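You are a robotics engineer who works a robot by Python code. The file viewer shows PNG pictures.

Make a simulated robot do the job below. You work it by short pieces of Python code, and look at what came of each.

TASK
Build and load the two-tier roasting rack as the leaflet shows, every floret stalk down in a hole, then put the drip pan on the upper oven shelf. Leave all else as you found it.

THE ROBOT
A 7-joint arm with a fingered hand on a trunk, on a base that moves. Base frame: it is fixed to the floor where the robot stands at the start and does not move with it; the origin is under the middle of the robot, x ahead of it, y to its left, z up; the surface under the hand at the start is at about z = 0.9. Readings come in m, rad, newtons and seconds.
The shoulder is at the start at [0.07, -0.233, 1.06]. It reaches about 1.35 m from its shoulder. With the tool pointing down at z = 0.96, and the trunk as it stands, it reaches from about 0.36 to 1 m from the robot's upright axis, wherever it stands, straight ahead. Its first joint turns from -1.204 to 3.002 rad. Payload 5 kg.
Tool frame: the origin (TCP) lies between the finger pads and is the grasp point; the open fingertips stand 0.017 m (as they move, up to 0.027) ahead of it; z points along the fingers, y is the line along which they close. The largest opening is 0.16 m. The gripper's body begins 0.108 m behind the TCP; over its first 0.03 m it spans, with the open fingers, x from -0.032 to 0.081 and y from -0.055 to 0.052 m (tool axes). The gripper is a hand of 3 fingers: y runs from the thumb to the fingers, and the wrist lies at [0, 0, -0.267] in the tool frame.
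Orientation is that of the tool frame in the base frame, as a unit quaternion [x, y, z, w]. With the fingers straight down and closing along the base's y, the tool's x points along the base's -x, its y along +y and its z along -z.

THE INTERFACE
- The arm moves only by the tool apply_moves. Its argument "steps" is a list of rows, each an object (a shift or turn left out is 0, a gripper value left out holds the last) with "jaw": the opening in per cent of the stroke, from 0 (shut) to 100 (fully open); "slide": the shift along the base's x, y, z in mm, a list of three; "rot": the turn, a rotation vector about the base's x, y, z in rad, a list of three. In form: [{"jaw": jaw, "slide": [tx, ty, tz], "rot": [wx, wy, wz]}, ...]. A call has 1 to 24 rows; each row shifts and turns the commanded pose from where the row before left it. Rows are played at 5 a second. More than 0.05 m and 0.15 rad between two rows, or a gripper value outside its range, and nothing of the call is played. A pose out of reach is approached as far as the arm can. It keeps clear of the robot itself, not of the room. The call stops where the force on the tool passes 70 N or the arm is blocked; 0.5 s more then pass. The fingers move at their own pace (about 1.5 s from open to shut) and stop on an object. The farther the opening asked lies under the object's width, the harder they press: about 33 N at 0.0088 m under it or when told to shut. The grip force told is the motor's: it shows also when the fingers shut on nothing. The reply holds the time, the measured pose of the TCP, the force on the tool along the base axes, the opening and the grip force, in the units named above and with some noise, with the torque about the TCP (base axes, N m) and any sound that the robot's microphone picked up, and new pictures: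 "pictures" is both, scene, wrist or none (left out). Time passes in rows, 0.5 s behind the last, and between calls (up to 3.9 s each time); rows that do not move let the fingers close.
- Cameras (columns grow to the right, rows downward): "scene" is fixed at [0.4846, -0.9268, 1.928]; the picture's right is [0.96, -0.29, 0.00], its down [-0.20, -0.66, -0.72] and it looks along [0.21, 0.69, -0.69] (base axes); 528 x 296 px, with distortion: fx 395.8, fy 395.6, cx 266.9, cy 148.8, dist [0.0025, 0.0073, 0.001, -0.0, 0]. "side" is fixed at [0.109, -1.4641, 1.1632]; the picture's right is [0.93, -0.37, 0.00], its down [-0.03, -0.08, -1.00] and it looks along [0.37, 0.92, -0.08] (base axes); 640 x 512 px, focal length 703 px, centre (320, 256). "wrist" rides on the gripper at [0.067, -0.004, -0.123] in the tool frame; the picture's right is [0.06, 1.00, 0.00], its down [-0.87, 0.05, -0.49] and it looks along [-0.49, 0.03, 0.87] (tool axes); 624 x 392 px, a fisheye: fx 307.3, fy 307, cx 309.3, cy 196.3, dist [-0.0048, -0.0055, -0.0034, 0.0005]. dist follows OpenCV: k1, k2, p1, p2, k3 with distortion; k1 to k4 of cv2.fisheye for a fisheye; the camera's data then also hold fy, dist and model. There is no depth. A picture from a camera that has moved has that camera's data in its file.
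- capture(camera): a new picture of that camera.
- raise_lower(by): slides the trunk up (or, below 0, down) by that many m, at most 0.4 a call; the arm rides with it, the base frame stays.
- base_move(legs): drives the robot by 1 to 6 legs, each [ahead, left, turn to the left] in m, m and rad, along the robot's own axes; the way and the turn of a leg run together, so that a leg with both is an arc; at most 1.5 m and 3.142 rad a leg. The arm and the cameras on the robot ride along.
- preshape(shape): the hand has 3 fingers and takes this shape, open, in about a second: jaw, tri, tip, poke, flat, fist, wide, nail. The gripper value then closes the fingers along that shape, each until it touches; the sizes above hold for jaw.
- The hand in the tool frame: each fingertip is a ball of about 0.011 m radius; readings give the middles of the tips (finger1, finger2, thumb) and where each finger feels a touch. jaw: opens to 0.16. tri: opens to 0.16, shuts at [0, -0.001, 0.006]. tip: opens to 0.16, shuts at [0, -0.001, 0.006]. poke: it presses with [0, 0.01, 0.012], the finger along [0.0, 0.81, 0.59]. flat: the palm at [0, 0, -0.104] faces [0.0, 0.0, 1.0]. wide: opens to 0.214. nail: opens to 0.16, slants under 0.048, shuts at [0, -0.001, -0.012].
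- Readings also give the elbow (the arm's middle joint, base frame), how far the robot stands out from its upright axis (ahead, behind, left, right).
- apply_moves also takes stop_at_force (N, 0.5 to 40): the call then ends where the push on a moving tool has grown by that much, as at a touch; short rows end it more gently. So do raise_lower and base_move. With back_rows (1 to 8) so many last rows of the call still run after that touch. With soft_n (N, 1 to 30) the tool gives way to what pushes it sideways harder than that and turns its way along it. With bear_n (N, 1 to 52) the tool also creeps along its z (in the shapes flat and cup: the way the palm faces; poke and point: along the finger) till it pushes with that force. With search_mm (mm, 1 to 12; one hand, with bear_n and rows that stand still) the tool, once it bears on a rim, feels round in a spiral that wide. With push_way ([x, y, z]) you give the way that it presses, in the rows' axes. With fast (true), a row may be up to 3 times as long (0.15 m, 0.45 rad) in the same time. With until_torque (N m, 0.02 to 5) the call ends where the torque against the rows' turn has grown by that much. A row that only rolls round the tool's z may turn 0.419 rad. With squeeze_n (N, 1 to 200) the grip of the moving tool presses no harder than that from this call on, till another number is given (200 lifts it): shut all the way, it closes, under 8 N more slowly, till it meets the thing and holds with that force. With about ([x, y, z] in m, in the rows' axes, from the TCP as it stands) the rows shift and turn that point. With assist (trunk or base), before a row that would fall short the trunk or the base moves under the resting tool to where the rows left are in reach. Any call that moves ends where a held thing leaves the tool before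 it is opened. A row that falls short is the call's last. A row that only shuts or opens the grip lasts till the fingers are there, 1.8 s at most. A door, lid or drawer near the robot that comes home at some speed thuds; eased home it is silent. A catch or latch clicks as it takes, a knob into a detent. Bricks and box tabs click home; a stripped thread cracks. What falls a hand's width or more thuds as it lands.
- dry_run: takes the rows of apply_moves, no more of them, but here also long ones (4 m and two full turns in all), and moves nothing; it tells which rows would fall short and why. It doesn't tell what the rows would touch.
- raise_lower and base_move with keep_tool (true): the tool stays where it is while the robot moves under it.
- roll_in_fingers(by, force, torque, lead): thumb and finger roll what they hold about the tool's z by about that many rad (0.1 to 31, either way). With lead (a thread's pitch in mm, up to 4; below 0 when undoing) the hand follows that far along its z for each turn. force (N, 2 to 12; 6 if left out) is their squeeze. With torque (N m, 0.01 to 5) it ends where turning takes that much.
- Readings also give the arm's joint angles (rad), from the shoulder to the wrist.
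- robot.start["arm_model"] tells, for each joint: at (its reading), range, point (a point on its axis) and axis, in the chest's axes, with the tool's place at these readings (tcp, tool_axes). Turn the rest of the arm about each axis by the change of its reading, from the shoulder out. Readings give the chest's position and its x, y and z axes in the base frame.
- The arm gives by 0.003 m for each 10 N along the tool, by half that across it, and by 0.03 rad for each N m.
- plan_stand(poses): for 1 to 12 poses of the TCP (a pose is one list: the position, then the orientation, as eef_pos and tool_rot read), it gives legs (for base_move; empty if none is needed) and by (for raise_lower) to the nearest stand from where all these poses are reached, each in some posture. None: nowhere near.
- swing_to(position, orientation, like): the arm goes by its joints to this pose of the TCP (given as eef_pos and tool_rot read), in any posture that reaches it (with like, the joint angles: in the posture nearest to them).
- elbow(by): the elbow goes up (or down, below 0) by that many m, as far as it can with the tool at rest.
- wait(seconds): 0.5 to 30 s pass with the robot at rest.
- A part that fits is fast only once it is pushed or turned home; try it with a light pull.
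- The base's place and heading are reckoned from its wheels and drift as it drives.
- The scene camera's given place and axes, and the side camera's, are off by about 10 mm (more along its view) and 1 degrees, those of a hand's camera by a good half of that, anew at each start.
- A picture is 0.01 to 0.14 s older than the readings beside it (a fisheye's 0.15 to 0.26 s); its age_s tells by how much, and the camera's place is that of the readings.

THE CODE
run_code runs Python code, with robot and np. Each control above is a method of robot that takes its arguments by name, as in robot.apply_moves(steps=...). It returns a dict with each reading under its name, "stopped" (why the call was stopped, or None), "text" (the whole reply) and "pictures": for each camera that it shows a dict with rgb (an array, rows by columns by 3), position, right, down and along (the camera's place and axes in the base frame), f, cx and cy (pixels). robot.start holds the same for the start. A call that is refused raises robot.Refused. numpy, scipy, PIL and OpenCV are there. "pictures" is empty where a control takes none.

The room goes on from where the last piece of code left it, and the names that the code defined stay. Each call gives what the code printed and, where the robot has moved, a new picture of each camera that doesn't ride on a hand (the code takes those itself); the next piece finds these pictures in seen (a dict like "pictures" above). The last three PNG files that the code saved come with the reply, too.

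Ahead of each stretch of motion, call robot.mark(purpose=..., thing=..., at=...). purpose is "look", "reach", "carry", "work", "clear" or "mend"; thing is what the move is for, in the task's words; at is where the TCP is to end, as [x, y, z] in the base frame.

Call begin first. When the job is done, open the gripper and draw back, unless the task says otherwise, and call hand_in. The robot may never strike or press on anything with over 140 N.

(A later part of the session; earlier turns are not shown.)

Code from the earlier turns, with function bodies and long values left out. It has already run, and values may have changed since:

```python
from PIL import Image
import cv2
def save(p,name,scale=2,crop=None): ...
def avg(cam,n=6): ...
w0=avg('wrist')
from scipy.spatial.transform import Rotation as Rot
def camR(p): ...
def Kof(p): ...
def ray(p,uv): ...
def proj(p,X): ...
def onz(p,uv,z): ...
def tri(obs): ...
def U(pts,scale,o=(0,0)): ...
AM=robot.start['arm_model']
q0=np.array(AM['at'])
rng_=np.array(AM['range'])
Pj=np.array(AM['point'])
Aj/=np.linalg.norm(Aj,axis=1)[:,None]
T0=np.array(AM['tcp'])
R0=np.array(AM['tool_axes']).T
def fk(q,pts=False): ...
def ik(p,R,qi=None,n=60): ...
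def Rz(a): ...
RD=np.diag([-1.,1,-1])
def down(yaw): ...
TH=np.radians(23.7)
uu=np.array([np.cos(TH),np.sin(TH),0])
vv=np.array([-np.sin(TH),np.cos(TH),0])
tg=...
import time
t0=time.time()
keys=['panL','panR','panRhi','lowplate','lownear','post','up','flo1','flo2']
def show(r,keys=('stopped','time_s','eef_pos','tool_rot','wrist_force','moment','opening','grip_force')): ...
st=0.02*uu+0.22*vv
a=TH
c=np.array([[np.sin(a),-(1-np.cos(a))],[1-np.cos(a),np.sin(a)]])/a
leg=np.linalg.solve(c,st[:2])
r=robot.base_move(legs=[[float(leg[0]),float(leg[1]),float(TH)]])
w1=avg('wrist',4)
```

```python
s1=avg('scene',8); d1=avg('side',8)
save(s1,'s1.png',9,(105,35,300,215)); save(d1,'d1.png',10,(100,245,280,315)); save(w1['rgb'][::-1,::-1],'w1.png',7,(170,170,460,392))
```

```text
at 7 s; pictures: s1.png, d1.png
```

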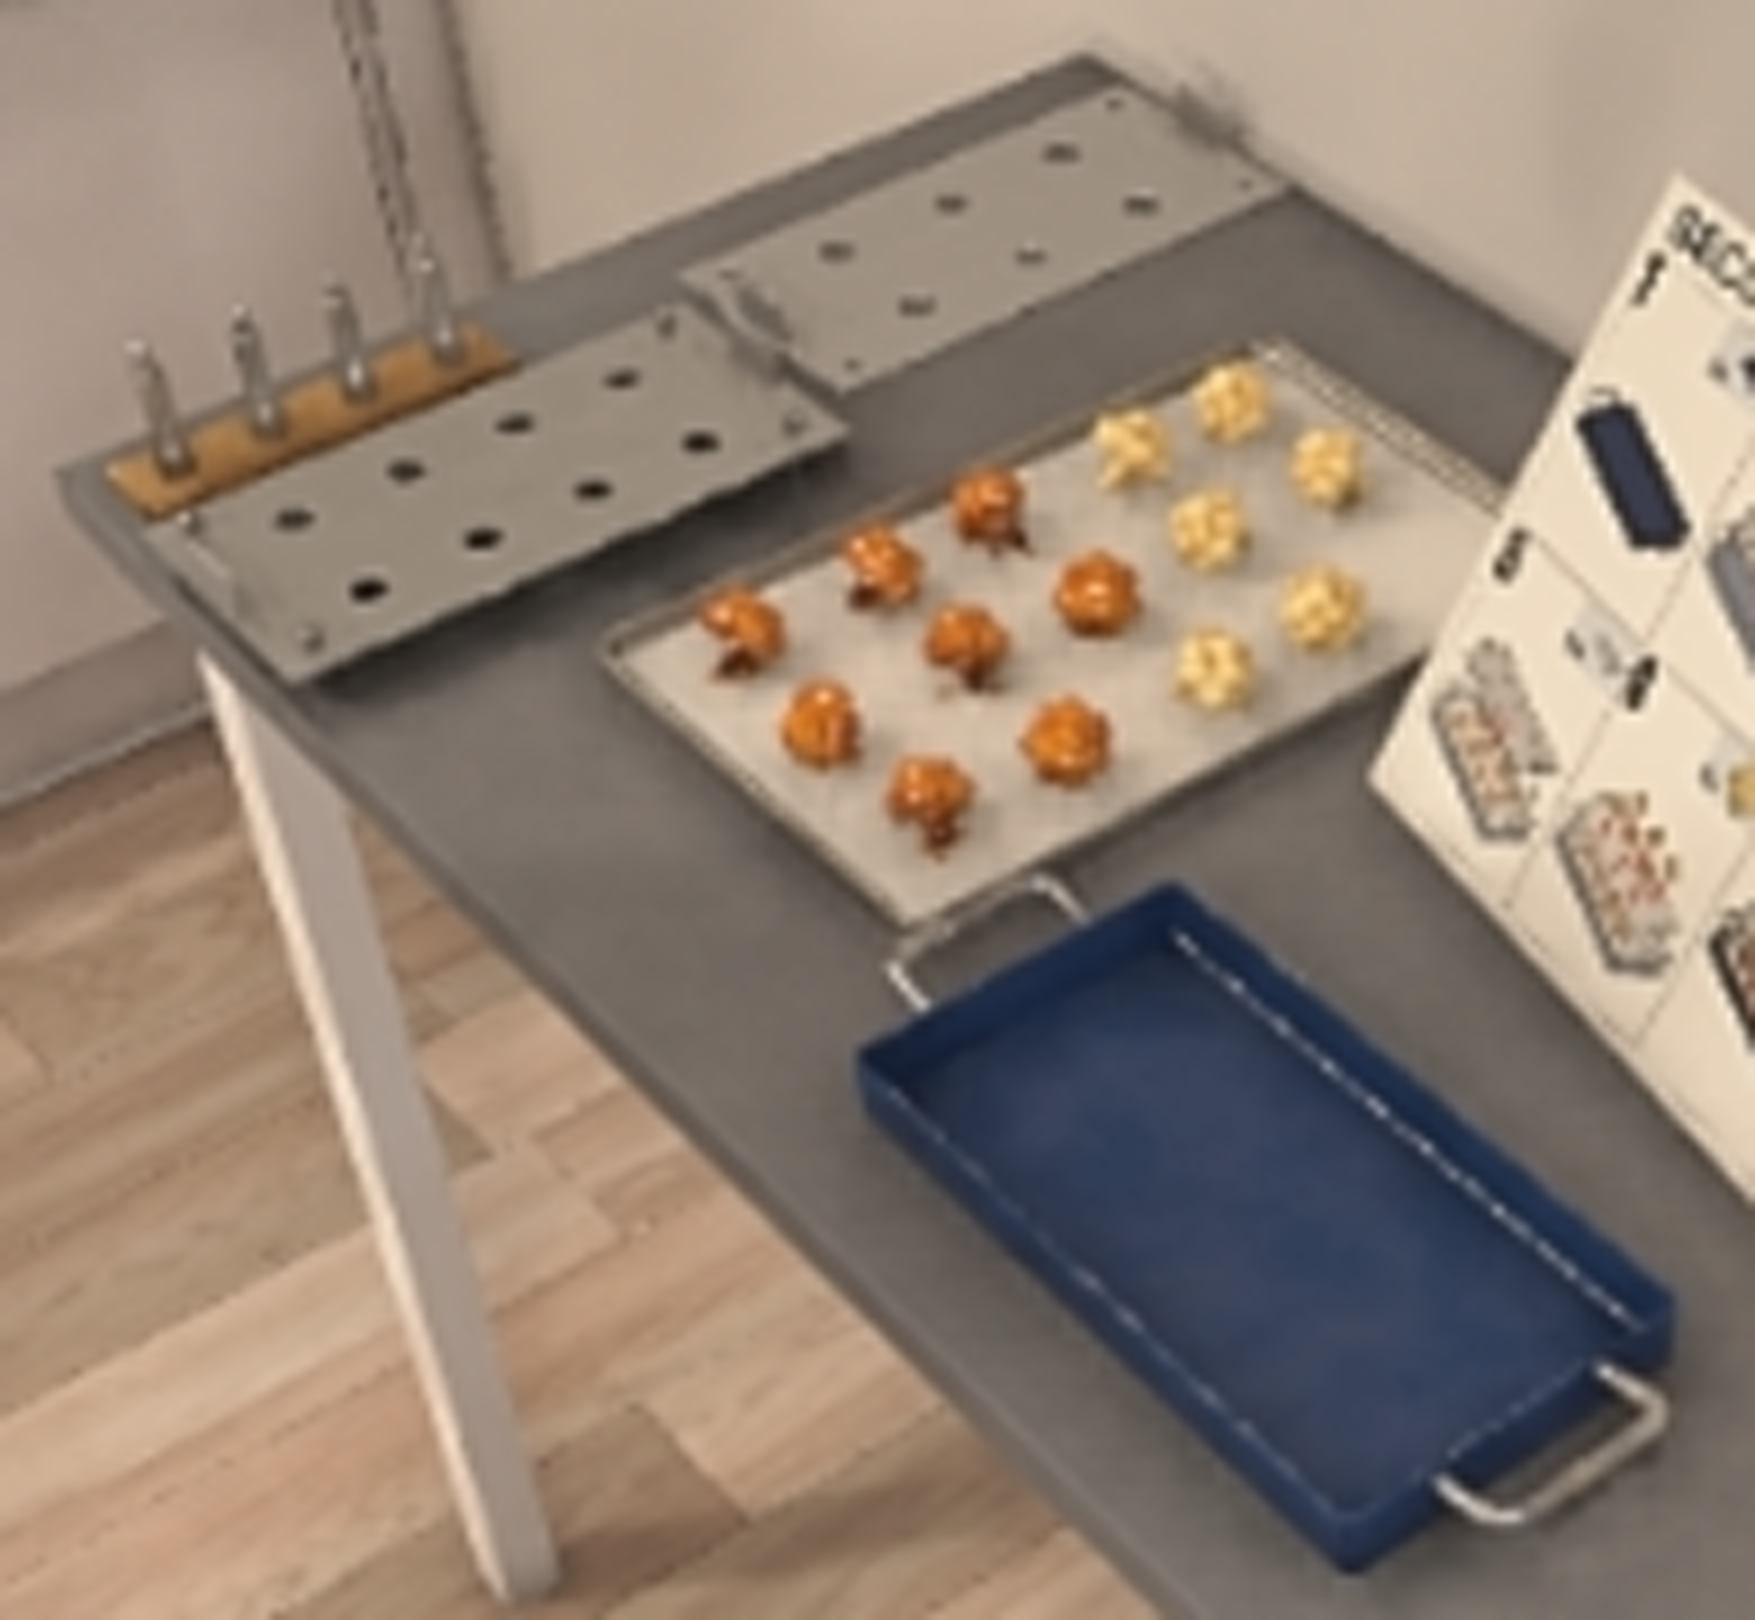

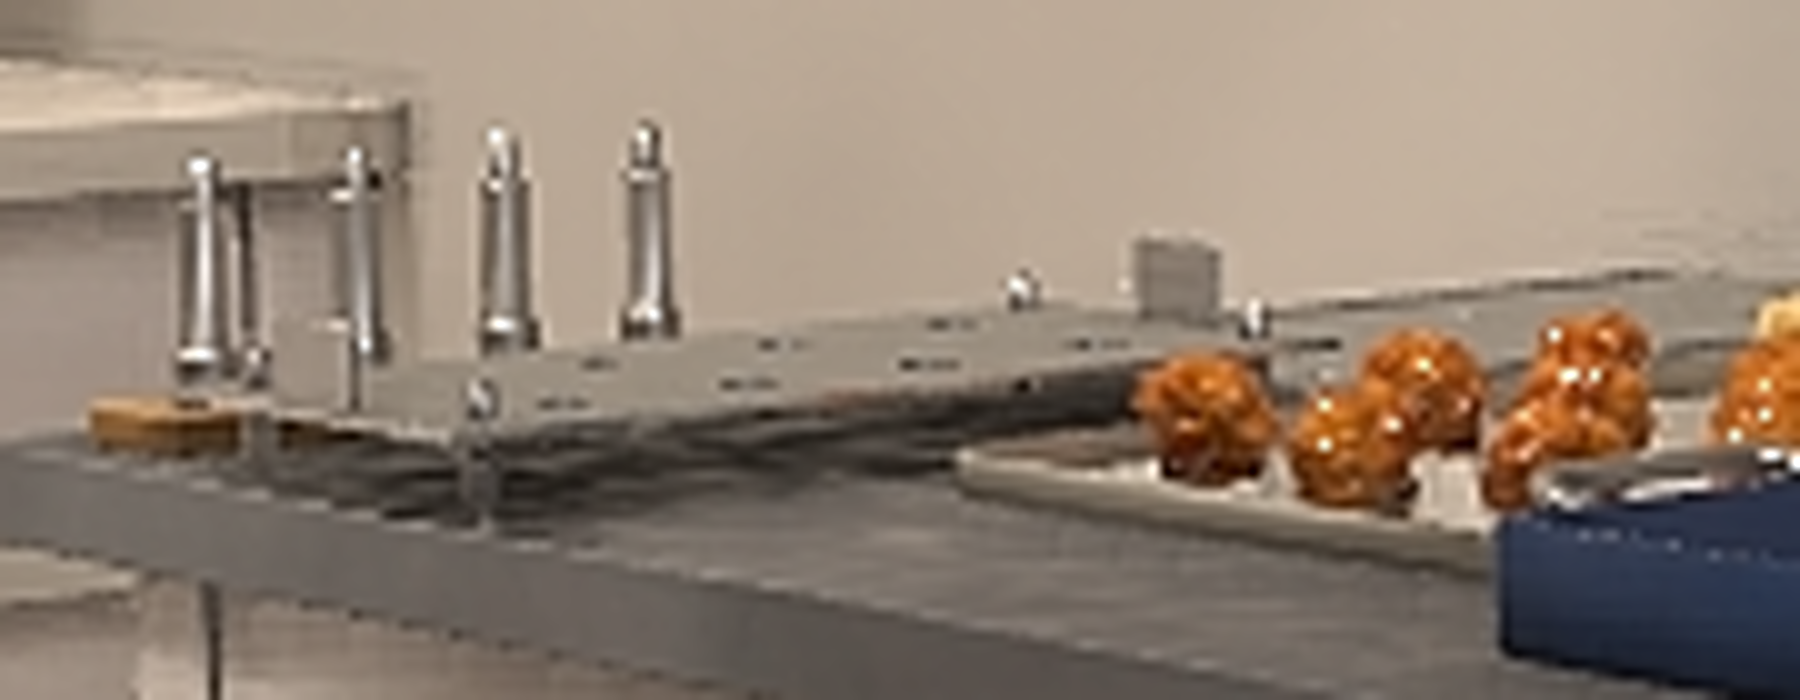

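```python
def F(pts,scale,o=(0,0)):  # coordinates in a 180-degree-turned wrist picture
    return np.array([623,391])-U(pts,scale,o)
def T(u,v,z): return u*uu+v*vv+np.array([0,0,z])
def toT(X): X=np.array(X); return np.stack([X@uu,X@vv,X[...,2]],-1)
print(toT(onz(w1,F([(672,941),(891,968),(716,1034),(822,1049),(706,1118),(812,1135),(690,972),(861,995)],3),0.927)))
print(toT(onz(w1,F([(683,548),(858,556),(816,918),(615,896),(697,567),(833,573),(793,890),(640,873),(710,626),(798,631),(678,805),(772,814)],3),0.902)))
print('pan',toT(onz(w1,F([(1415,1097),(1714,1040)],3),0.937)))
print('scene plate',toT(onz(s1,U([(293,684),(143,524),(675,303),(848,432)],9,(105,35)),0.927)))
print('scene pan',toT(onz(s1,U([(858,1052),(1176,882),(1673,1300),(1349,1523)],9,(105,35)),0.937)))
print('table',toT(onz(w1,F([(637,537),(1200,572),(515,1170)],3),0.9)))

LOG=[]; PICS={}
state={'r':r}
def pose(r=None):
    r=r or state['r']; return np.array(r['eef_pos']),Rot.from_quat(r['tool_rot']).as_matrix()
def Y(deg): return down(TH+np.radians(deg))
def plan(wps,start=None,vmax=0.045,wmax=0.135,blend=0.04,ease=True,nmin=1):
    """wps: list of (pos,R or None,jaw_m or None); returns rows along a corner-rounded path"""
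    p,R=start if start is not None else cmdpose()
    j=state.get('jaw',0.16)
    P=[np.array(p)];Rs=[R];J=[j]
    for w in wps:
        P.append(np.array(w[0],float)); Rs.append(Rs[-1] if len(w)<2 or w[1] is None else w[1]); J.append(J[-1] if len(w)<3 or w[2] is None else w[2])
    L=[max(np.linalg.norm(P[i+1]-P[i])/vmax,np.linalg.norm(Rot.from_matrix(Rs[i+1]@Rs[i].T).as_rotvec())/wmax,1e-3) for i in range(len(wps))]
    S=np.r_[0,np.cumsum(L)]
    def at(s):
        i=min(max(np.searchsorted(S,s,side='right')-1,0),len(L)-1); f=np.clip((s-S[i])/L[i],0,1)
        return P[i]+(P[i+1]-P[i])*f,Rot.from_rotvec(Rot.from_matrix(Rs[i+1]@Rs[i].T).as_rotvec()*f).as_matrix()@Rs[i],J[i]+(J[i+1]-J[i])*f
    def sm(s):
        for i in range(1,len(L)):
            b=min(blend/vmax,0.5*L[i-1],0.5*L[i])
            if b>0 and abs(s-S[i])<b:
                t=(s-S[i]+b)/(2*b); a0=at(S[i]-b); a1=at(S[i]+b)
                pp=(1-t)**2*a0[0]+2*t*(1-t)*P[i]+t*t*a1[0]
                rv=(1-t)**2*Rot.from_matrix(a0[1]@Rs[i].T).as_rotvec()+t*t*Rot.from_matrix(a1[1]@Rs[i].T).as_rotvec()
                return pp,Rot.from_rotvec(rv).as_matrix()@Rs[i],at(s)[2]
        return at(s)
    tot=S[-1]
    if ease and tot>1.5:
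        n=max(int(np.ceil(tot+1.3)),nmin); w=np.ones(n); w[0]=0.55; w[-1]=0.35
        if n>3: w[-2]=0.8
        while tot/w.sum()>1: w=np.r_[w[:1],1,w[1:]]
    else: w=np.ones(max(int(np.ceil(tot)),nmin))
    ss=np.cumsum(w)/w.sum()*tot
    rows=[];pp,RR=P[0],Rs[0]; setj=any(len(x)>2 and x[2] is not None for x in wps)
    for s in ss:
        a,b,c=sm(s); row={'slide':[float(x) for x in (a-pp)*1000],'rot':[float(x) for x in Rot.from_matrix(b@RR.T).as_rotvec()]}
        if setj: row['jaw']=float(np.clip(c/state.get('stroke',0.16)*100,0,100))
        rows.append(row); pp,RR=a,b
    return rows,(P[-1],Rs[-1],J[-1])
def cmdpose(): return pose()
def play(rows,**kw):
    n=len(rows); k=int(np.ceil(n/24)); i=0
    for c in range(k):
        m=int(np.ceil((n-i)/(k-c))); r=robot.apply_moves(steps=rows[i:i+m],**kw); i+=m; state['r']=r; LOG.append(r)
        if r['stopped']: break
    return r
def brief(r=None):
    r=r or state['r']; p,R=pose(r)
    print('t',r['time_s'],'uvz',toT(p),'F',r['wrist_force'],'M',r['moment'],'open',r['opening'],'grip',r['grip_force'],'q',r['joint angles'],'STOP:'+str(r['stopped']) if r['stopped'] else '')
    known=('time_s','eef_pos','tool_rot','wrist_force','moment','opening','grip_force','shape','fingertips','joint angles','elbow','trunk travel','robot x','stands out','chest')
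    ex=[l for l in r['text'].split('\n') if not l.startswith(known)]
    if ex: print('   ',ex)
def go(wps,vmax=0.045,wmax=0.135,blend=0.04,ease=True,nmin=1,quiet=False,**kw):
    rows,end=plan(wps,vmax=vmax,wmax=wmax,blend=blend,ease=ease,nmin=nmin)
    r=play(rows,**kw); state['jaw']=end[2]
    p,R=pose(r)
    if not quiet: brief(r); print('    err mm',(toT(p-end[0])*1000).round(1),'deg',np.degrees(Rot.from_matrix(R@end[1].T).as_rotvec()).round(2),'rows',len(rows))
    return r
def dry(wps,**kw):
    rows,end=plan(wps,**kw); print(len(rows),robot.dry_run(steps=rows[:24])['text'])
def snap(name,n=4,scale=3,crop=None):
    p=avg('wrist',n); p['tcp'],p['R']=pose(); p['tips']=state['r']['fingertips']; PICS[name]=p
    save(p['rgb'][::-1,::-1],name+'.png',scale,crop); return p
w1['tcp'],w1['R']=pose(); w1['tips']=r['fingertips']; PICS['w1']=w1
w0['tcp'],w0['R']=pose(robot.start); w0['tips']=robot.start['fingertips']; PICS['w0']=w0
dry([(T(0.60,0.30,1.17),Y(20),0.14)])
```

```text
[[0.8123 0.3842 0.927 ]
 [0.8096 0.2333 0.927 ]
 [0.752  0.346  0.927 ]
 [0.7504 0.2744 0.927 ]
 [0.6928 0.3473 0.927 ]
 [0.6908 0.2763 0.927 ]
 [0.7924 0.3688 0.927 ]
 [0.7896 0.2517 0.927 ]]
[[1.1382 0.4393 0.902 ]
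 [1.1384 0.2885 0.902 ]
 [0.8432 0.2899 0.902 ]
 [0.8418 0.4401 0.902 ]
 [1.1204 0.4231 0.902 ]
 [1.1211 0.3073 0.902 ]
 [0.862  0.3083 0.902 ]
 [0.8617 0.4234 0.902 ]
 [1.0665 0.4017 0.902 ]
 [1.0668 0.329  0.902 ]
 [0.9168 0.4022 0.902 ]
 [0.917  0.33   0.902 ]]
pan [[ 0.7115 -0.1318  0.937 ]
 [ 0.7035 -0.4433  0.937 ]]
scene plate [[0.4991 0.2604 0.927 ]
 [0.503  0.4186 0.927 ]
 [0.7973 0.4196 0.927 ]
 [0.7998 0.2639 0.927 ]]
scene pan [[ 0.5537 -0.1149  0.937 ]
 [ 0.7121 -0.1163  0.937 ]
 [ 0.7093 -0.4237  0.937 ]
 [ 0.5515 -0.4258  0.937 ]]
table [[1.1485 0.4847 0.9   ]
 [1.1412 0.0035 0.9   ]
 [0.6208 0.4933 0.9   ]]
10 every row is in reach
fingertips at the last pose, as now bent (base frame): [[0.353, 0.571, 1.167], [0.375, 0.592, 1.167], [0.49, 0.45, 1.168]]
at 7 s; pictures: scene, side
```

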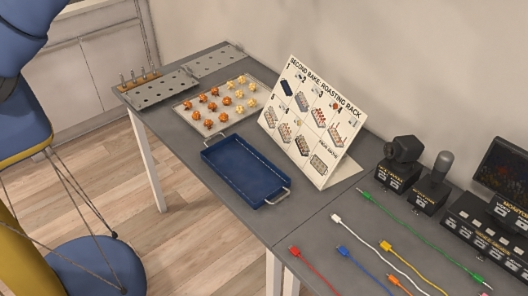

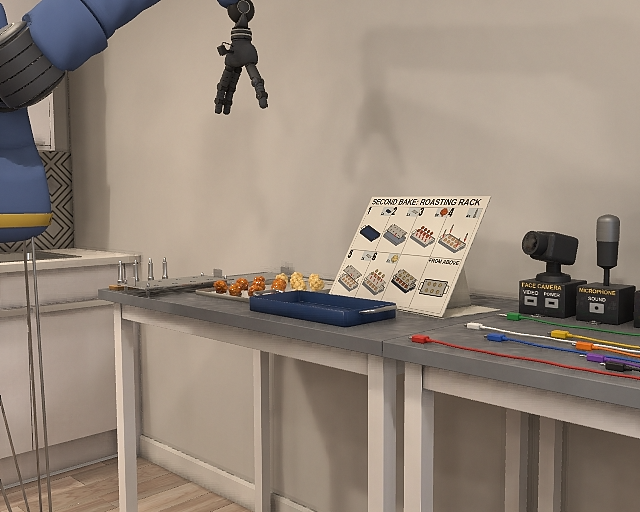

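```python
robot.mark(purpose='reach',thing='lower rack plate, near tab',at=list(T(0.51,0.315,0.94)))
r=go([(T(0.60,0.28,1.17),Y(20),0.16)])
w2=snap('w2')
```

```text
t 10.2 uvz [0.5991 0.2815 1.1723] F [-0.3, -0.1, -0.3] M [0.01, 0.0, 0.05] open 0.1601 grip 0.1 q [2.159, 0.229, -1.984, 2.112, -1.061, 0.354, 1.503] 
    ["joints allow a turn about the tool's z of: [1.571, -4.538]"]
    err mm [-0.9  1.5  2.3] deg [-0.23 -0.34 -0.01] rows 10
at 10 s; pictures: scene, side, w2.png
```

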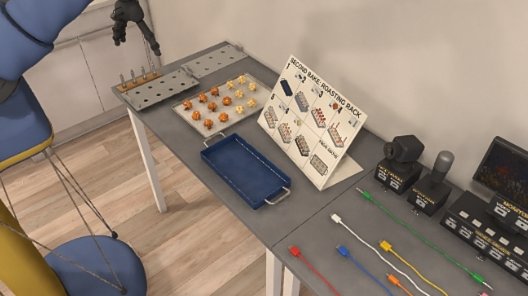

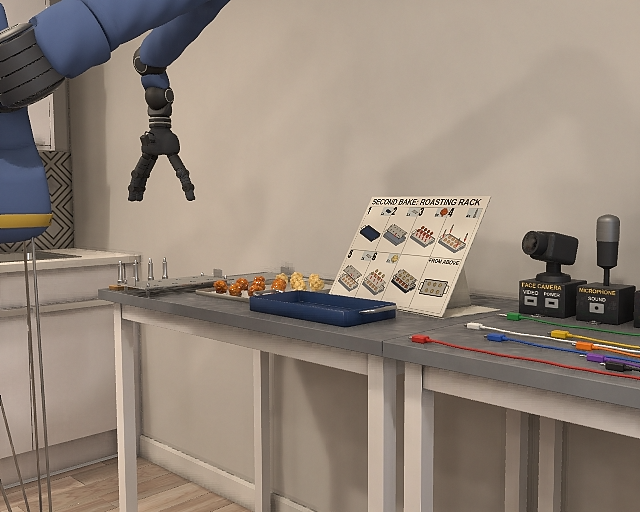

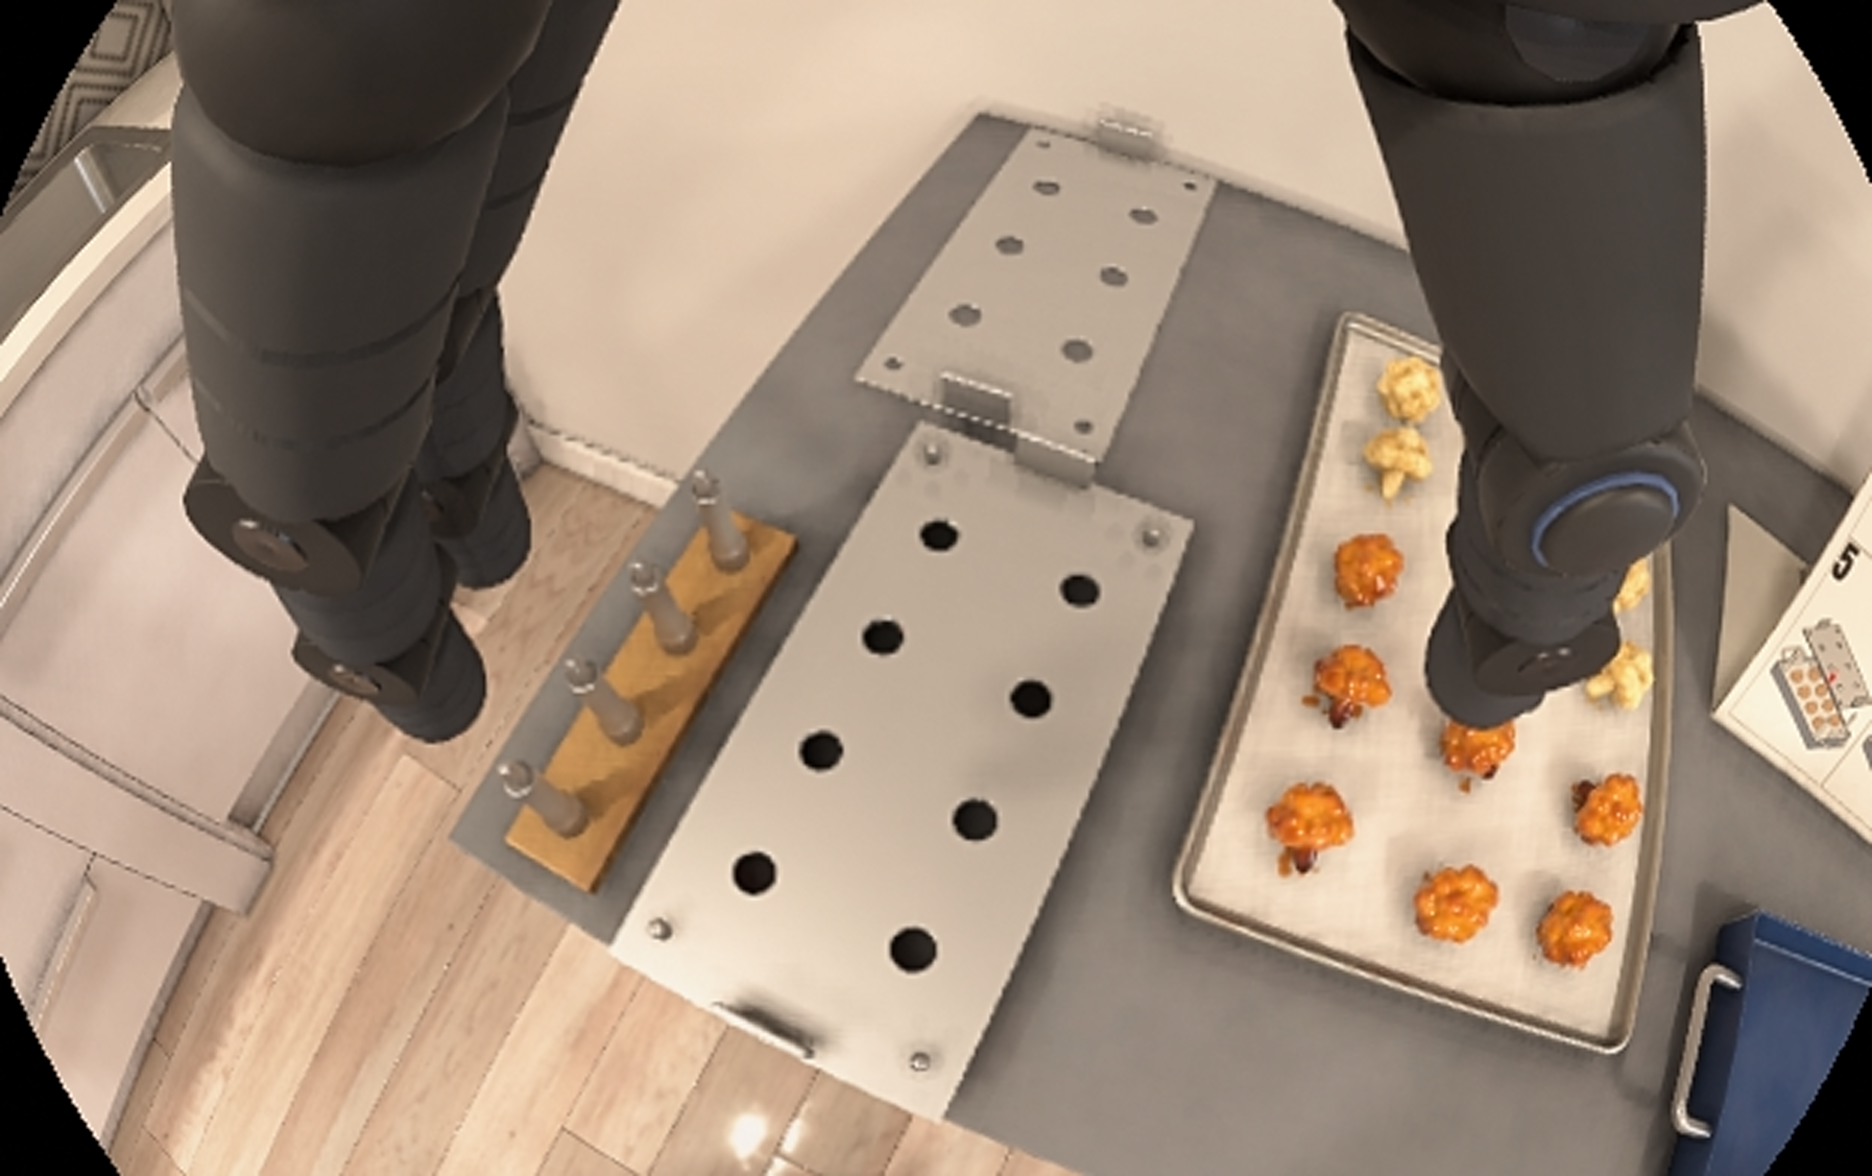

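```python
print(toT(onz(w2,F([(922,421),(1194,521),(945,1118),(611,947)],3),0.927)))
print(toT(onz(w2,F([(716,1004),(812,1055),(1016,434),(1096,464)],3),0.952)))
H1=F([(716,1034),(822,1049),(706,1118),(812,1135)],3);H2=F([(938,535),(1079,590),(882,637),(1030,699)],3)
for a,b in zip(H1,H2):
    X,e=tri([(w1,a),(w2,b)]);print(toT(X),e)
r=go([(T(0.52,0.305,1.04),Y(90),0.06)])
w3=snap('w3')
```

```text
[[0.8141 0.3841 0.927 ]
 [0.8125 0.2367 0.927 ]
 [0.5166 0.2418 0.927 ]
 [0.5194 0.3915 0.927 ]]
[[0.5208 0.3356 0.952 ]
 [0.5196 0.2955 0.952 ]
 [0.8063 0.3311 0.952 ]
 [0.8053 0.2902 0.952 ]]
[0.752  0.3467 0.929 ] [array([0.6, 0.1]), array([-0.7, -0.4])]
[0.7506 0.2754 0.9294] [array([0.7, 0.2]), array([-0.8, -0.5])]
[0.693  0.3479 0.9291] [array([0.6, 0.1]), array([-0.7, -0.4])]
[0.6912 0.2771 0.9298] [array([0.5, 0.1]), array([-0.7, -0.5])]
t 13.6 uvz [0.5194 0.3035 1.0398] F [-0.4, -0.1, -0.5] M [0.03, -0.02, -0.03] open 0.0592 grip 0.0 q [2.046, 0.08, -2.112, 2.217, -0.906, 0.112, 0.464] 
    ["joints allow a turn about the tool's z of: [2.618, -3.491]"]
    err mm [-0.6 -1.5 -0.2] deg [-0.29  0.19 -0.03] rows 11
at 14 s; pictures: scene, side, w3.png
```

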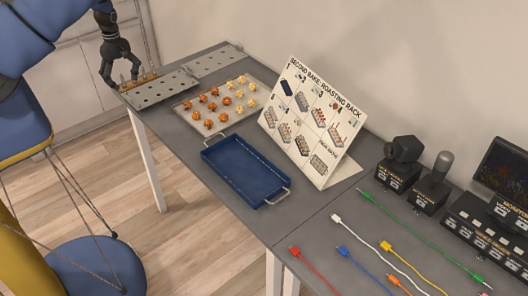

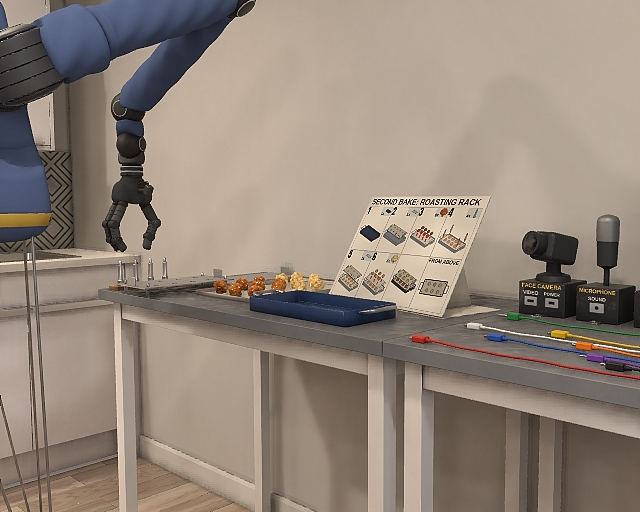

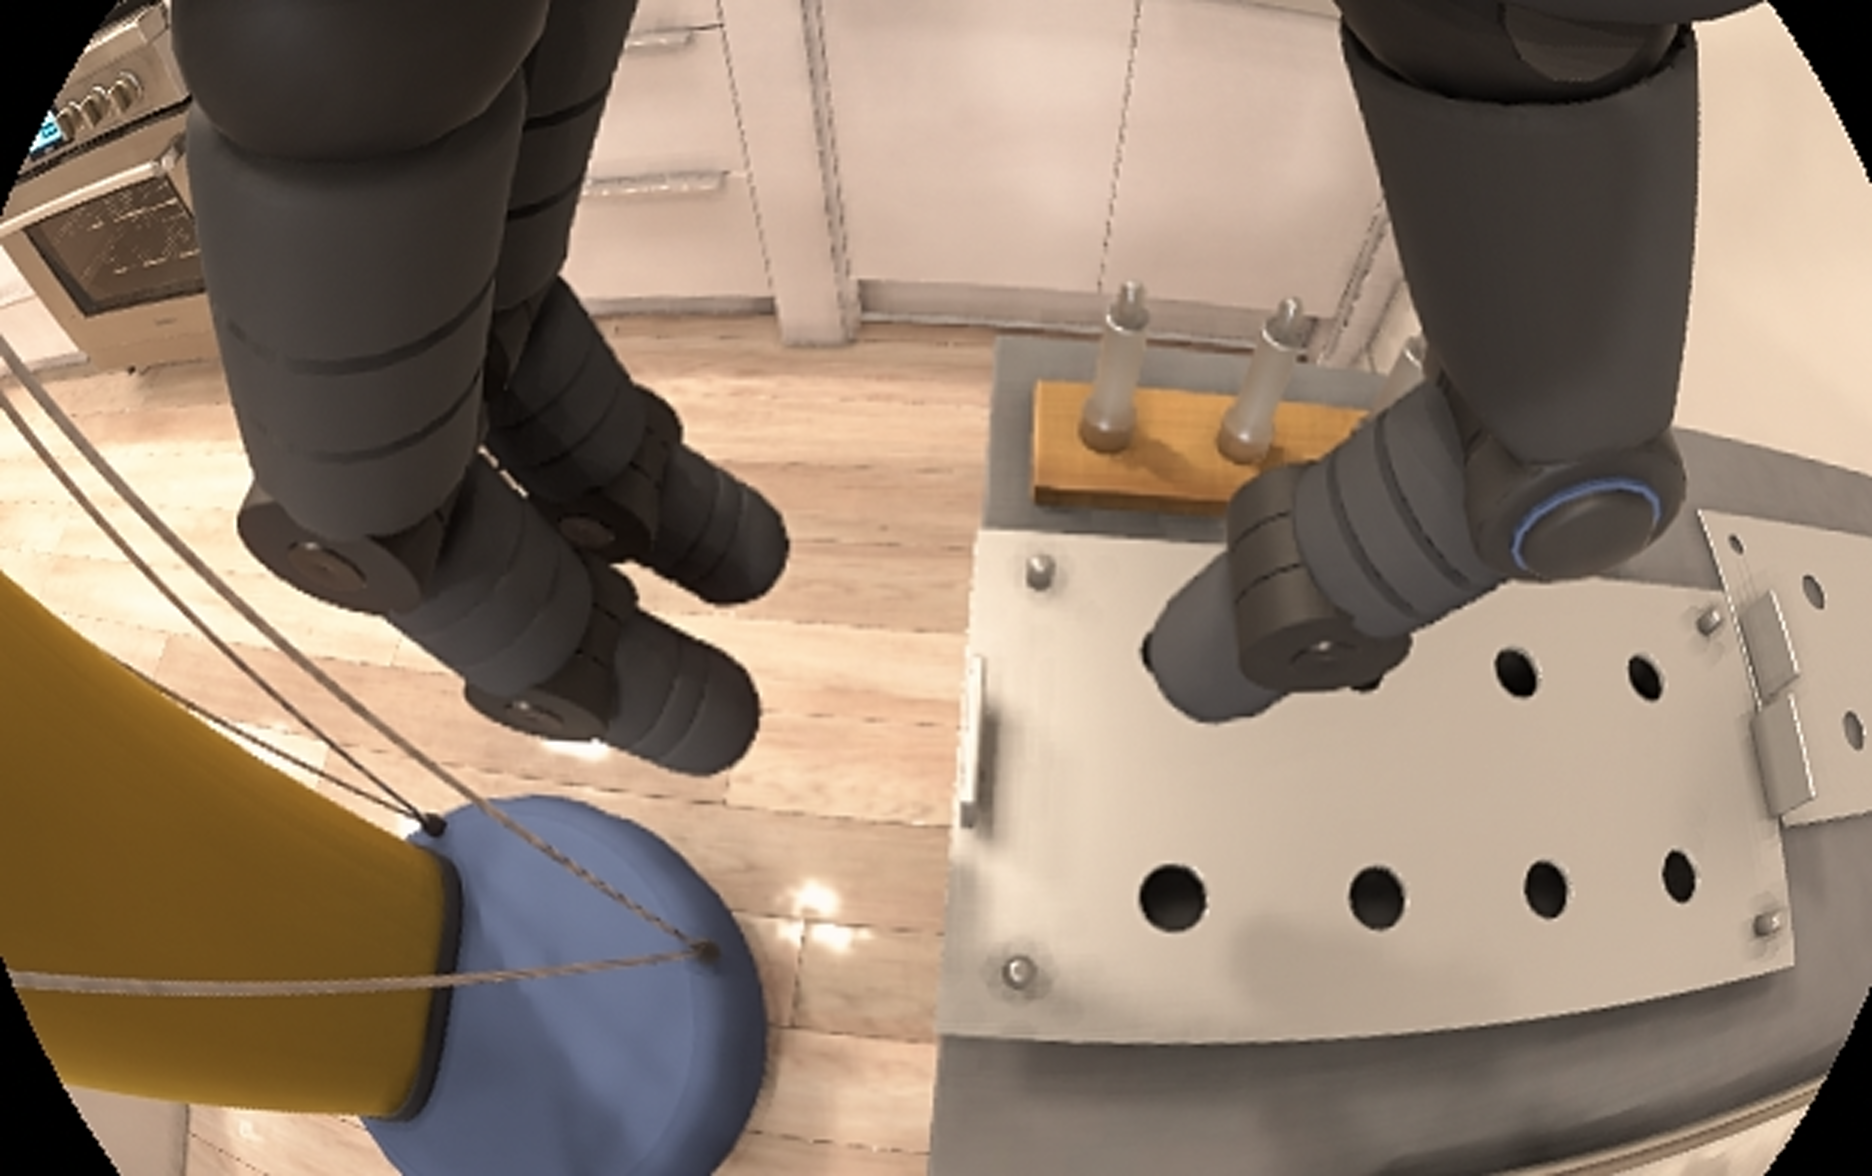

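```python
for nm in ('w0','w1','w2','w3'):
    p=PICS[nm]; print(nm,(p['position']-p['tcp'])@p['R'],(camR(p)@p['R']).round(4).tolist(),p['tips'])
def circ3(c,r,eye,n=60):
    d=c-eye;D=np.linalg.norm(d);d=d/D;a=np.cross(d,[0.3,0.5,0.8]);a/=np.linalg.norm(a);b=np.cross(d,a)
    t=np.linspace(0,2*np.pi,n);rr=r*np.sqrt(1-r*r/D/D)
    return c-d*r*r/D+rr*(np.outer(np.cos(t),a)+np.outer(np.sin(t),b))
def overlay(p,name,curves=(),points=(),scale=3,crop=None,flip=None):
    flip=(p.get('model')=='fisheye') if flip is None else flip
    im=p['rgb'][::-1,::-1] if flip else p['rgb']; H,W=im.shape[:2]
    crop=crop or (0,0,W,H)
    im=cv2.resize(np.ascontiguousarray(im[crop[1]:crop[3],crop[0]:crop[2]]),None,fx=scale,fy=scale,interpolation=cv2.INTER_CUBIC)
    def tr(X):
        uv=proj(p,X)
        if flip: uv=np.array([W-1,H-1])-uv
        return np.clip(((uv-crop[:2]+0.5)*scale-0.5),-5000,5000)
    cols=[(0,255,0),(255,0,255),(0,200,255),(255,255,0),(255,0,0)]
    for i,c in enumerate(curves):
        col=cols[0]
        if isinstance(c,tuple): c,col=c[0],cols[c[1]]
        cv2.polylines(im,[(tr(c)*16).astype(np.int32)],False,col,1,cv2.LINE_AA,4)
    for X in points:
        for q in tr(X): cv2.drawMarker(im,tuple(int(round(x)) for x in q),(255,0,0),cv2.MARKER_CROSS,9,1)
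    if name: Image.fromarray(im).save(name)
    return im
def tipcirc(p): return [circ3(p['tcp']+p['R']@np.array(t),0.011,p['position']) for t in p['tips']]
overlay(w3,'o3.png',tipcirc(w3),scale=6,crop=(170,120,470,300))
overlay(w2,'o2.png',tipcirc(w2),scale=4,crop=(100,130,560,280))
```

```text
w0 [ 0.0665 -0.0037 -0.1242] [[0.0602, 0.9982, 0.0023], [-0.8691, 0.0536, -0.4917], [-0.4909, 0.0275, 0.8708]] [[0.0155, 0.0901, 0.0066], [-0.015, 0.09, 0.0069], [-0.0001, -0.0923, 0.0048]]
w1 [ 0.0678 -0.0036 -0.1244] [[0.0623, 0.998, 0.0003], [-0.8699, 0.0544, -0.4902], [-0.4893, 0.0303, 0.8716]] [[0.0155, 0.0903, 0.0058], [-0.0154, 0.0899, 0.0064], [-0.0001, -0.0923, 0.0048]]
w2 [ 0.0662 -0.0045 -0.1235] [[0.0624, 0.9981, 0.0006], [-0.8704, 0.0547, -0.4893], [-0.4883, 0.0301, 0.8721]] [[0.0155, 0.0903, 0.0058], [-0.0154, 0.0899, 0.0064], [-0.0001, -0.0923, 0.0048]]
w3 [ 0.0674 -0.005  -0.1237] [[0.0638, 0.998, -0.0028], [-0.8682, 0.054, -0.4933], [-0.4922, 0.0337, 0.8699]] [[0.0155, 0.0413, 0.0064], [-0.0148, 0.0417, 0.0065], [-0.0006, -0.0419, 0.0059]]
at 14 s; pictures: o3.png, o2.png
```

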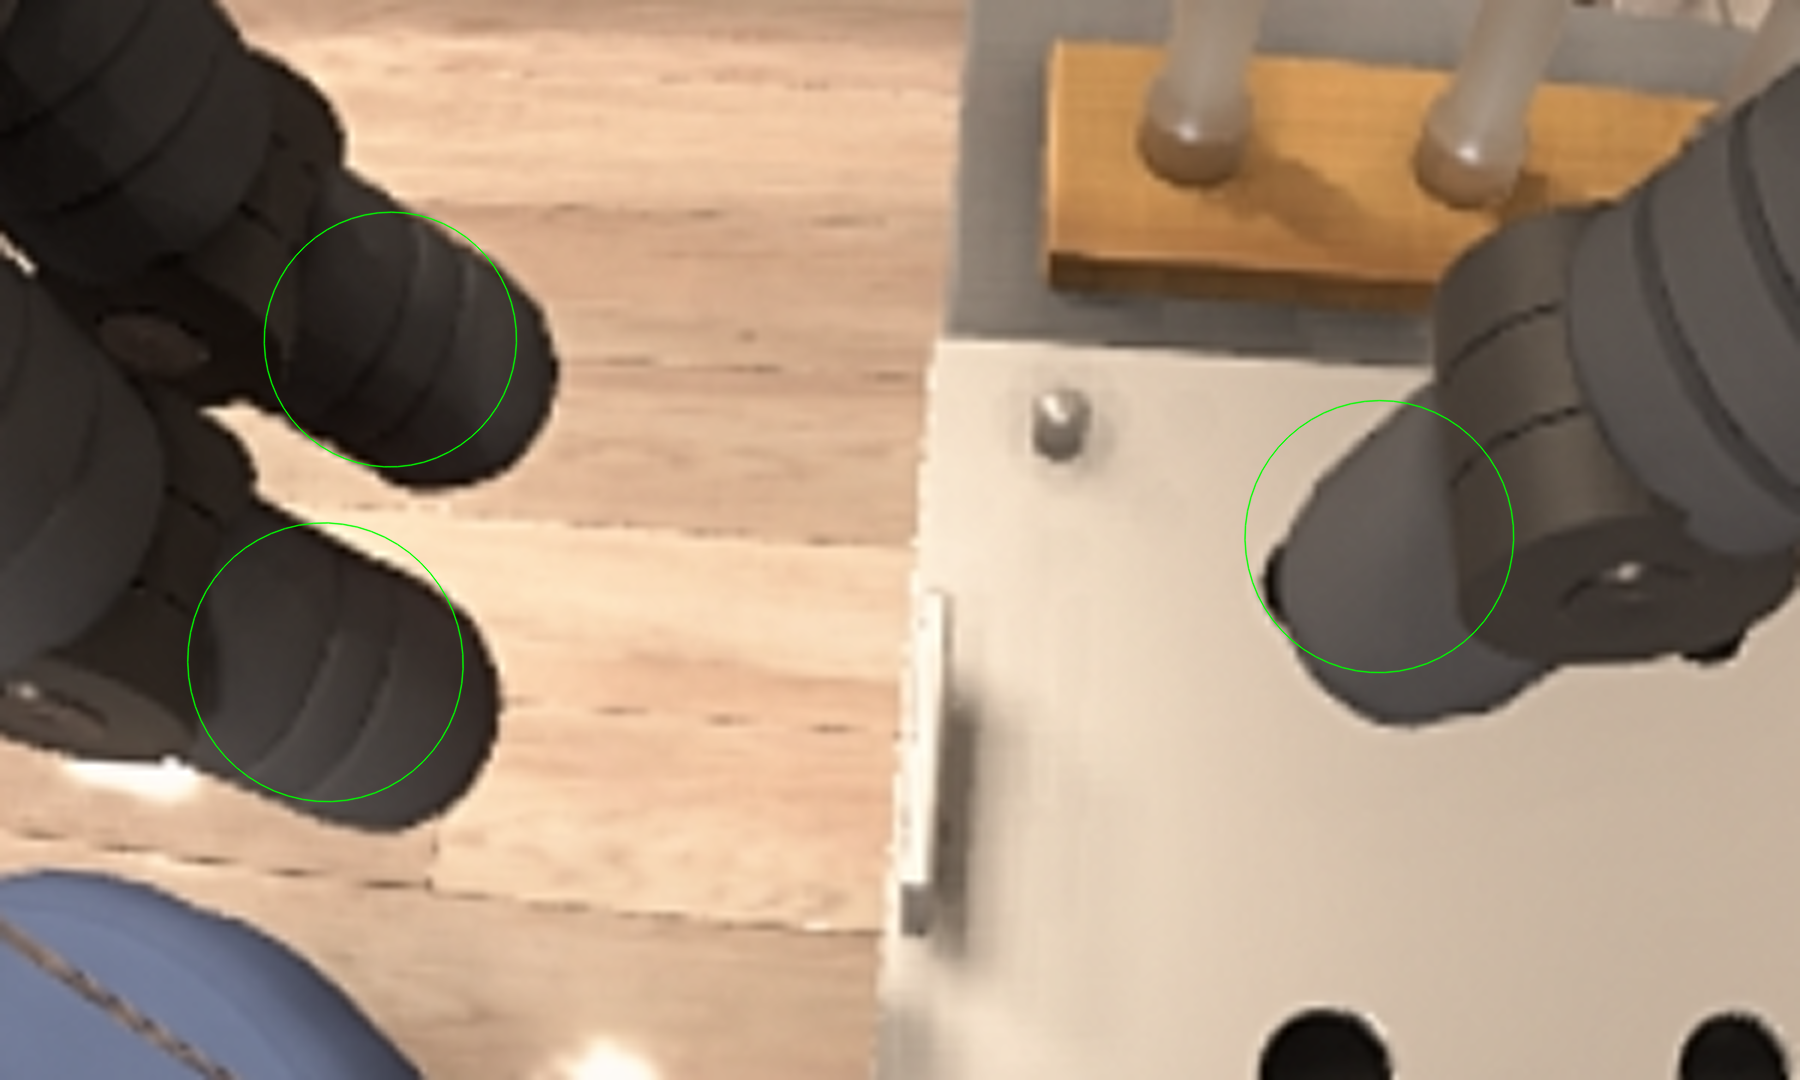

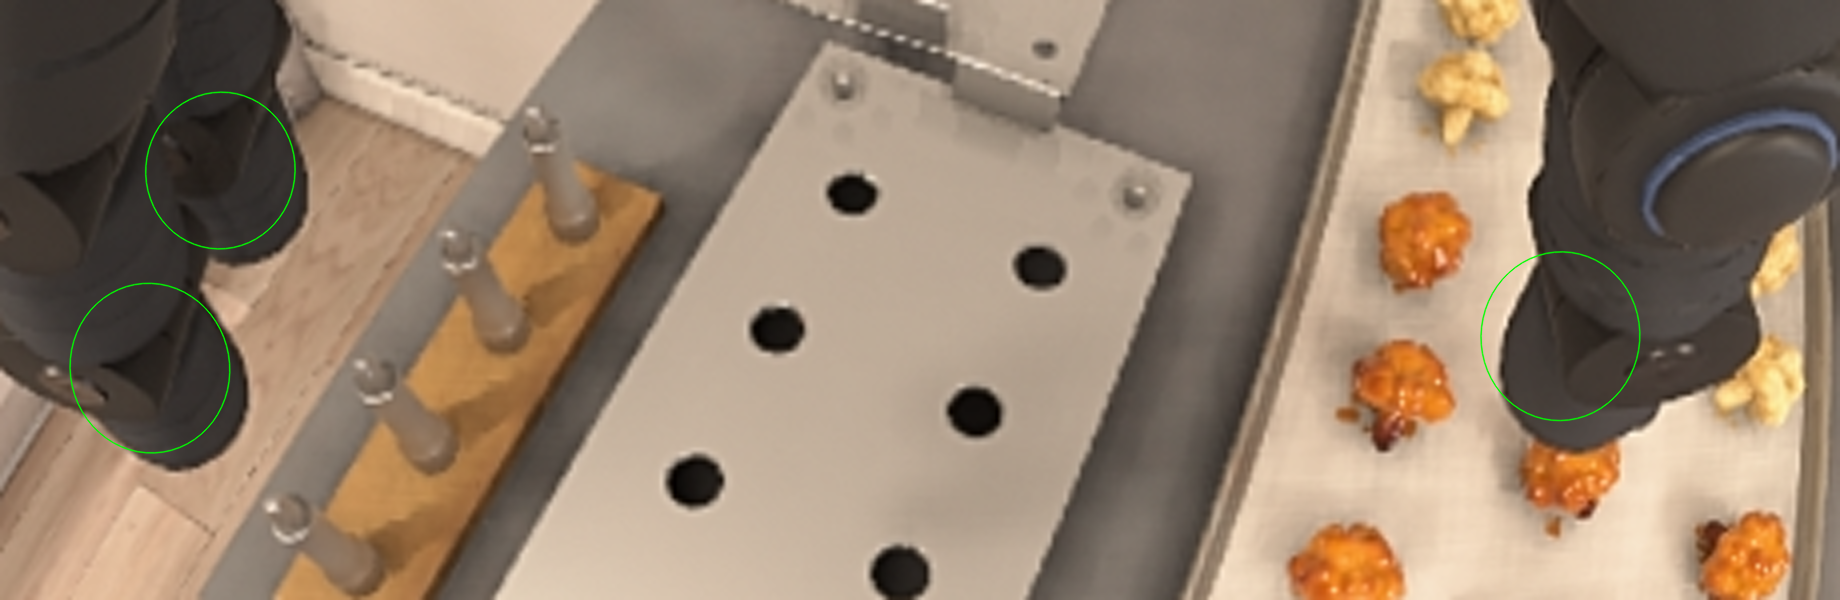

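```python
def avg(cam,n=6):
    ps=[robot.capture(camera=cam)['pictures'][cam] for i in range(n)]
    p=dict(ps[-1]); p['rgb']=np.mean([q['rgb'].astype(float) for q in ps],0).round().astype(np.uint8)
    if cam=='wrist':
        p['all']=[(q['position'],camR(q)) for q in ps]
        p['position']=np.mean([q['position'] for q in ps],0); Rm=Rot.from_matrix([camR(q) for q in ps]).mean().as_matrix()
        p['right'],p['down'],p['along']=Rm
    return p
w3b=avg('wrist',12)
print(np.std([a for a,b in w3b['all']],0)*1000, np.std([Rot.from_matrix(b.T@camR(w3b)).as_rotvec() for a,b in w3b['all']],0))
print(w3b['position']-w3['position'], robot.capture(camera='wrist')['text'])
def blob(p,uv,rad,dark=True):
    g=p['rgb'].astype(float).mean(2); uv=np.array(uv,float)
    for it in range(3):
        x0,y0=int(round(uv[0])),int(round(uv[1])); R=int(rad)
        ys,xs=np.mgrid[y0-R:y0+R+1,x0-R:x0+R+1]; ok=(ys>=0)&(ys<g.shape[0])&(xs>=0)&(xs<g.shape[1])
        ys=np.clip(ys,0,g.shape[0]-1);xs=np.clip(xs,0,g.shape[1]-1)
        a=g[ys,xs]; d=np.hypot(xs-uv[0],ys-uv[1]); ring=(d>rad-1.5)&(d<=rad+0.5)
        bg=np.median(a[ring]); fg=np.percentile(a[d<rad*0.5],20)
        w=np.clip(((bg-a)/(bg-fg)-0.2)/0.6,0,1)*(d<=rad-0.5)*ok
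        uv=np.array([(w*xs).sum(),(w*ys).sum()])/w.sum()
    return uv
OBS=[] # (pic, name, uv, sigma)
def add(pic,d,conv,rad=None,sig=0.4):
    for k,v in d.items():
        uv=conv(v)
        if rad: uv=blob(PICS[pic],uv,rad)
        OBS.append((pic,k,uv,sig))
PICS['s1']=s1;PICS['d1']=d1
f3=lambda v:F(v,3)
add('w1',{'L3l':(716,1034),'L3r':(822,1049),'L2l':(706,1118),'L2r':(812,1135)},f3,8)
add('w1',{'U2l':(710,626),'U2r':(798,631),'U1l':(694,712),'U1r':(786,719),'U0l':(678,805),'U0r':(772,814)},f3,7)
add('w1',{'Cfl':(697,567),'Cfr':(833,573),'Cnr':(793,890),'Cnl':(640,873)},f3,4)
add('w2',{'L3l':(938,535),'L3r':(1079,590),'L2l':(882,637),'L2r':(1030,699),'L1l':(821,750),'L1r':(975,820),'L0l':(754,873),'L0r':(912,949)},f3,11)
add('w2',{'U2l':(1046,187),'U2r':(1143,215),'U1l':(1009,245),'U1r':(1113,276),'U0l':(964,314),'U0r':(1076,350)},f3,8)
add('w2',{'Cfl':(1043,145),'Cfr':(1189,186),'Cnr':(1083,427),'Cnl':(892,363)},f3,5)
for k in('position','right','down','along','rgb'): w3[k]=w3b[k]
add('w3',{'L3l':(1646,677),'L2l':(1516,672),'L3r':(1679,876),'L2r':(1546,889),'L1r':(1377,897),'L0r':(1172,898)},f3,15)
add('w3',{'U0l':(1813,591),'U0r':(1854,730)},f3,8,0.6); add('w3',{'Cnl':(1735,544)},f3,5,0.6)
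f9=lambda v:U(v,9,(105,35))
add('s1',{'L0l':(293,518),'L1l':(405,470),'L2l':(514,423),'L3l':(622,378),'L0r':(368,590),'L1r':(483,538),'L2r':(593,489),'L3r':(699,441),'U0l':(836,250),'U1l':(951,203),'U2l':(1060,152),'U0r':(916,305),'U1r':(1030,256),'U2r':(1141,205)},f9,4,0.3)
add('w2',{'P0':(513,770),'P1':(576,666),'P2':(641,569),'P3':(702,478)},f3,None,1.0)
add('w3',{'P0':(1132,288),'P1':(1291,303)},f3,None,1.0)
f10=lambda v:U(v,10,(100,245))
add('d1',{'P0':(201,162),'P1':(354,152),'P2':(499,136),'P3':(645,128),'pinNL':(256,355),'pinNR':(480,387),'pinFL':(1021,279),'pinFR':(1254,307),'tabFL':(1135,240),'tabFR':(1220,246)},f10,None,0.6)
add('s1',{'P0':(137,350),'P1':(240,315),'P2':(335,290),'P3':(420,250)},f9,None,0.8)
add('w2',{'pinNL':(657,927),'pinNR':(920,1062),'pinFL':(931,448),'pinFR':(1152,532),'tabFL':(1016,434),'tabFR':(1096,464),'tabNL':(716,1004),'tabNR':(812,1055),'cFL':(922,421),'cFR':(1194,521),'cNR':(945,1118),'cNL':(611,947)},f3,None,0.8)
add('w3',{'pinNL':(1039,564),'pinNR':(1018,969),'pinFL':(1714,615),'pinFR':(1773,921),'tabFL':(1792,696),'tabFR':(1813,796),'tabNL':(979,656),'tabNR':(969,801),'cFL':(1733,596),'cFR':(1795,966),'cNR':(940,1035),'cNL':(978,529)},f3,None,0.8)
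add('w1',{'cFL':(672,941),'cFR':(891,968)},f3,None,0.6)
# fingertip balls: centres read from the silhouettes
TIPOBS=[('w3',1,U((431,364),6,(170,120))),('w3',0,U((362,693),6,(170,120))),('w3',2,U((1413,586),6,(170,120))),
        ('w2',1,U((233,187),4,(100,130))),('w2',0,U((168,385),4,(100,130))),('w2',2,U((1582,364),4,(100,130)))]
TIPOBS=[(a,i,np.array([623,391])-uv) for a,i,uv in TIPOBS]
MP=np.mean([(PICS[n]['position']-PICS[n]['tcp'])@PICS[n]['R'] for n in('w0','w1','w2','w3')],0)
MR=Rot.from_matrix([camR(PICS[n])@PICS[n]['R'] for n in('w0','w1','w2','w3')]).mean().as_matrix()
print(MP,MR)
```

```text
[0. 0. 0.] [0. 0. 0.]
[0. 0. 0.] taken
[ 0.067  -0.0042 -0.1239] [[ 0.0621  0.9981  0.0001]
 [-0.8694  0.0542 -0.4911]
 [-0.4902  0.0304  0.8711]]
at 14 s; pictures: none, as the robot has not moved
```

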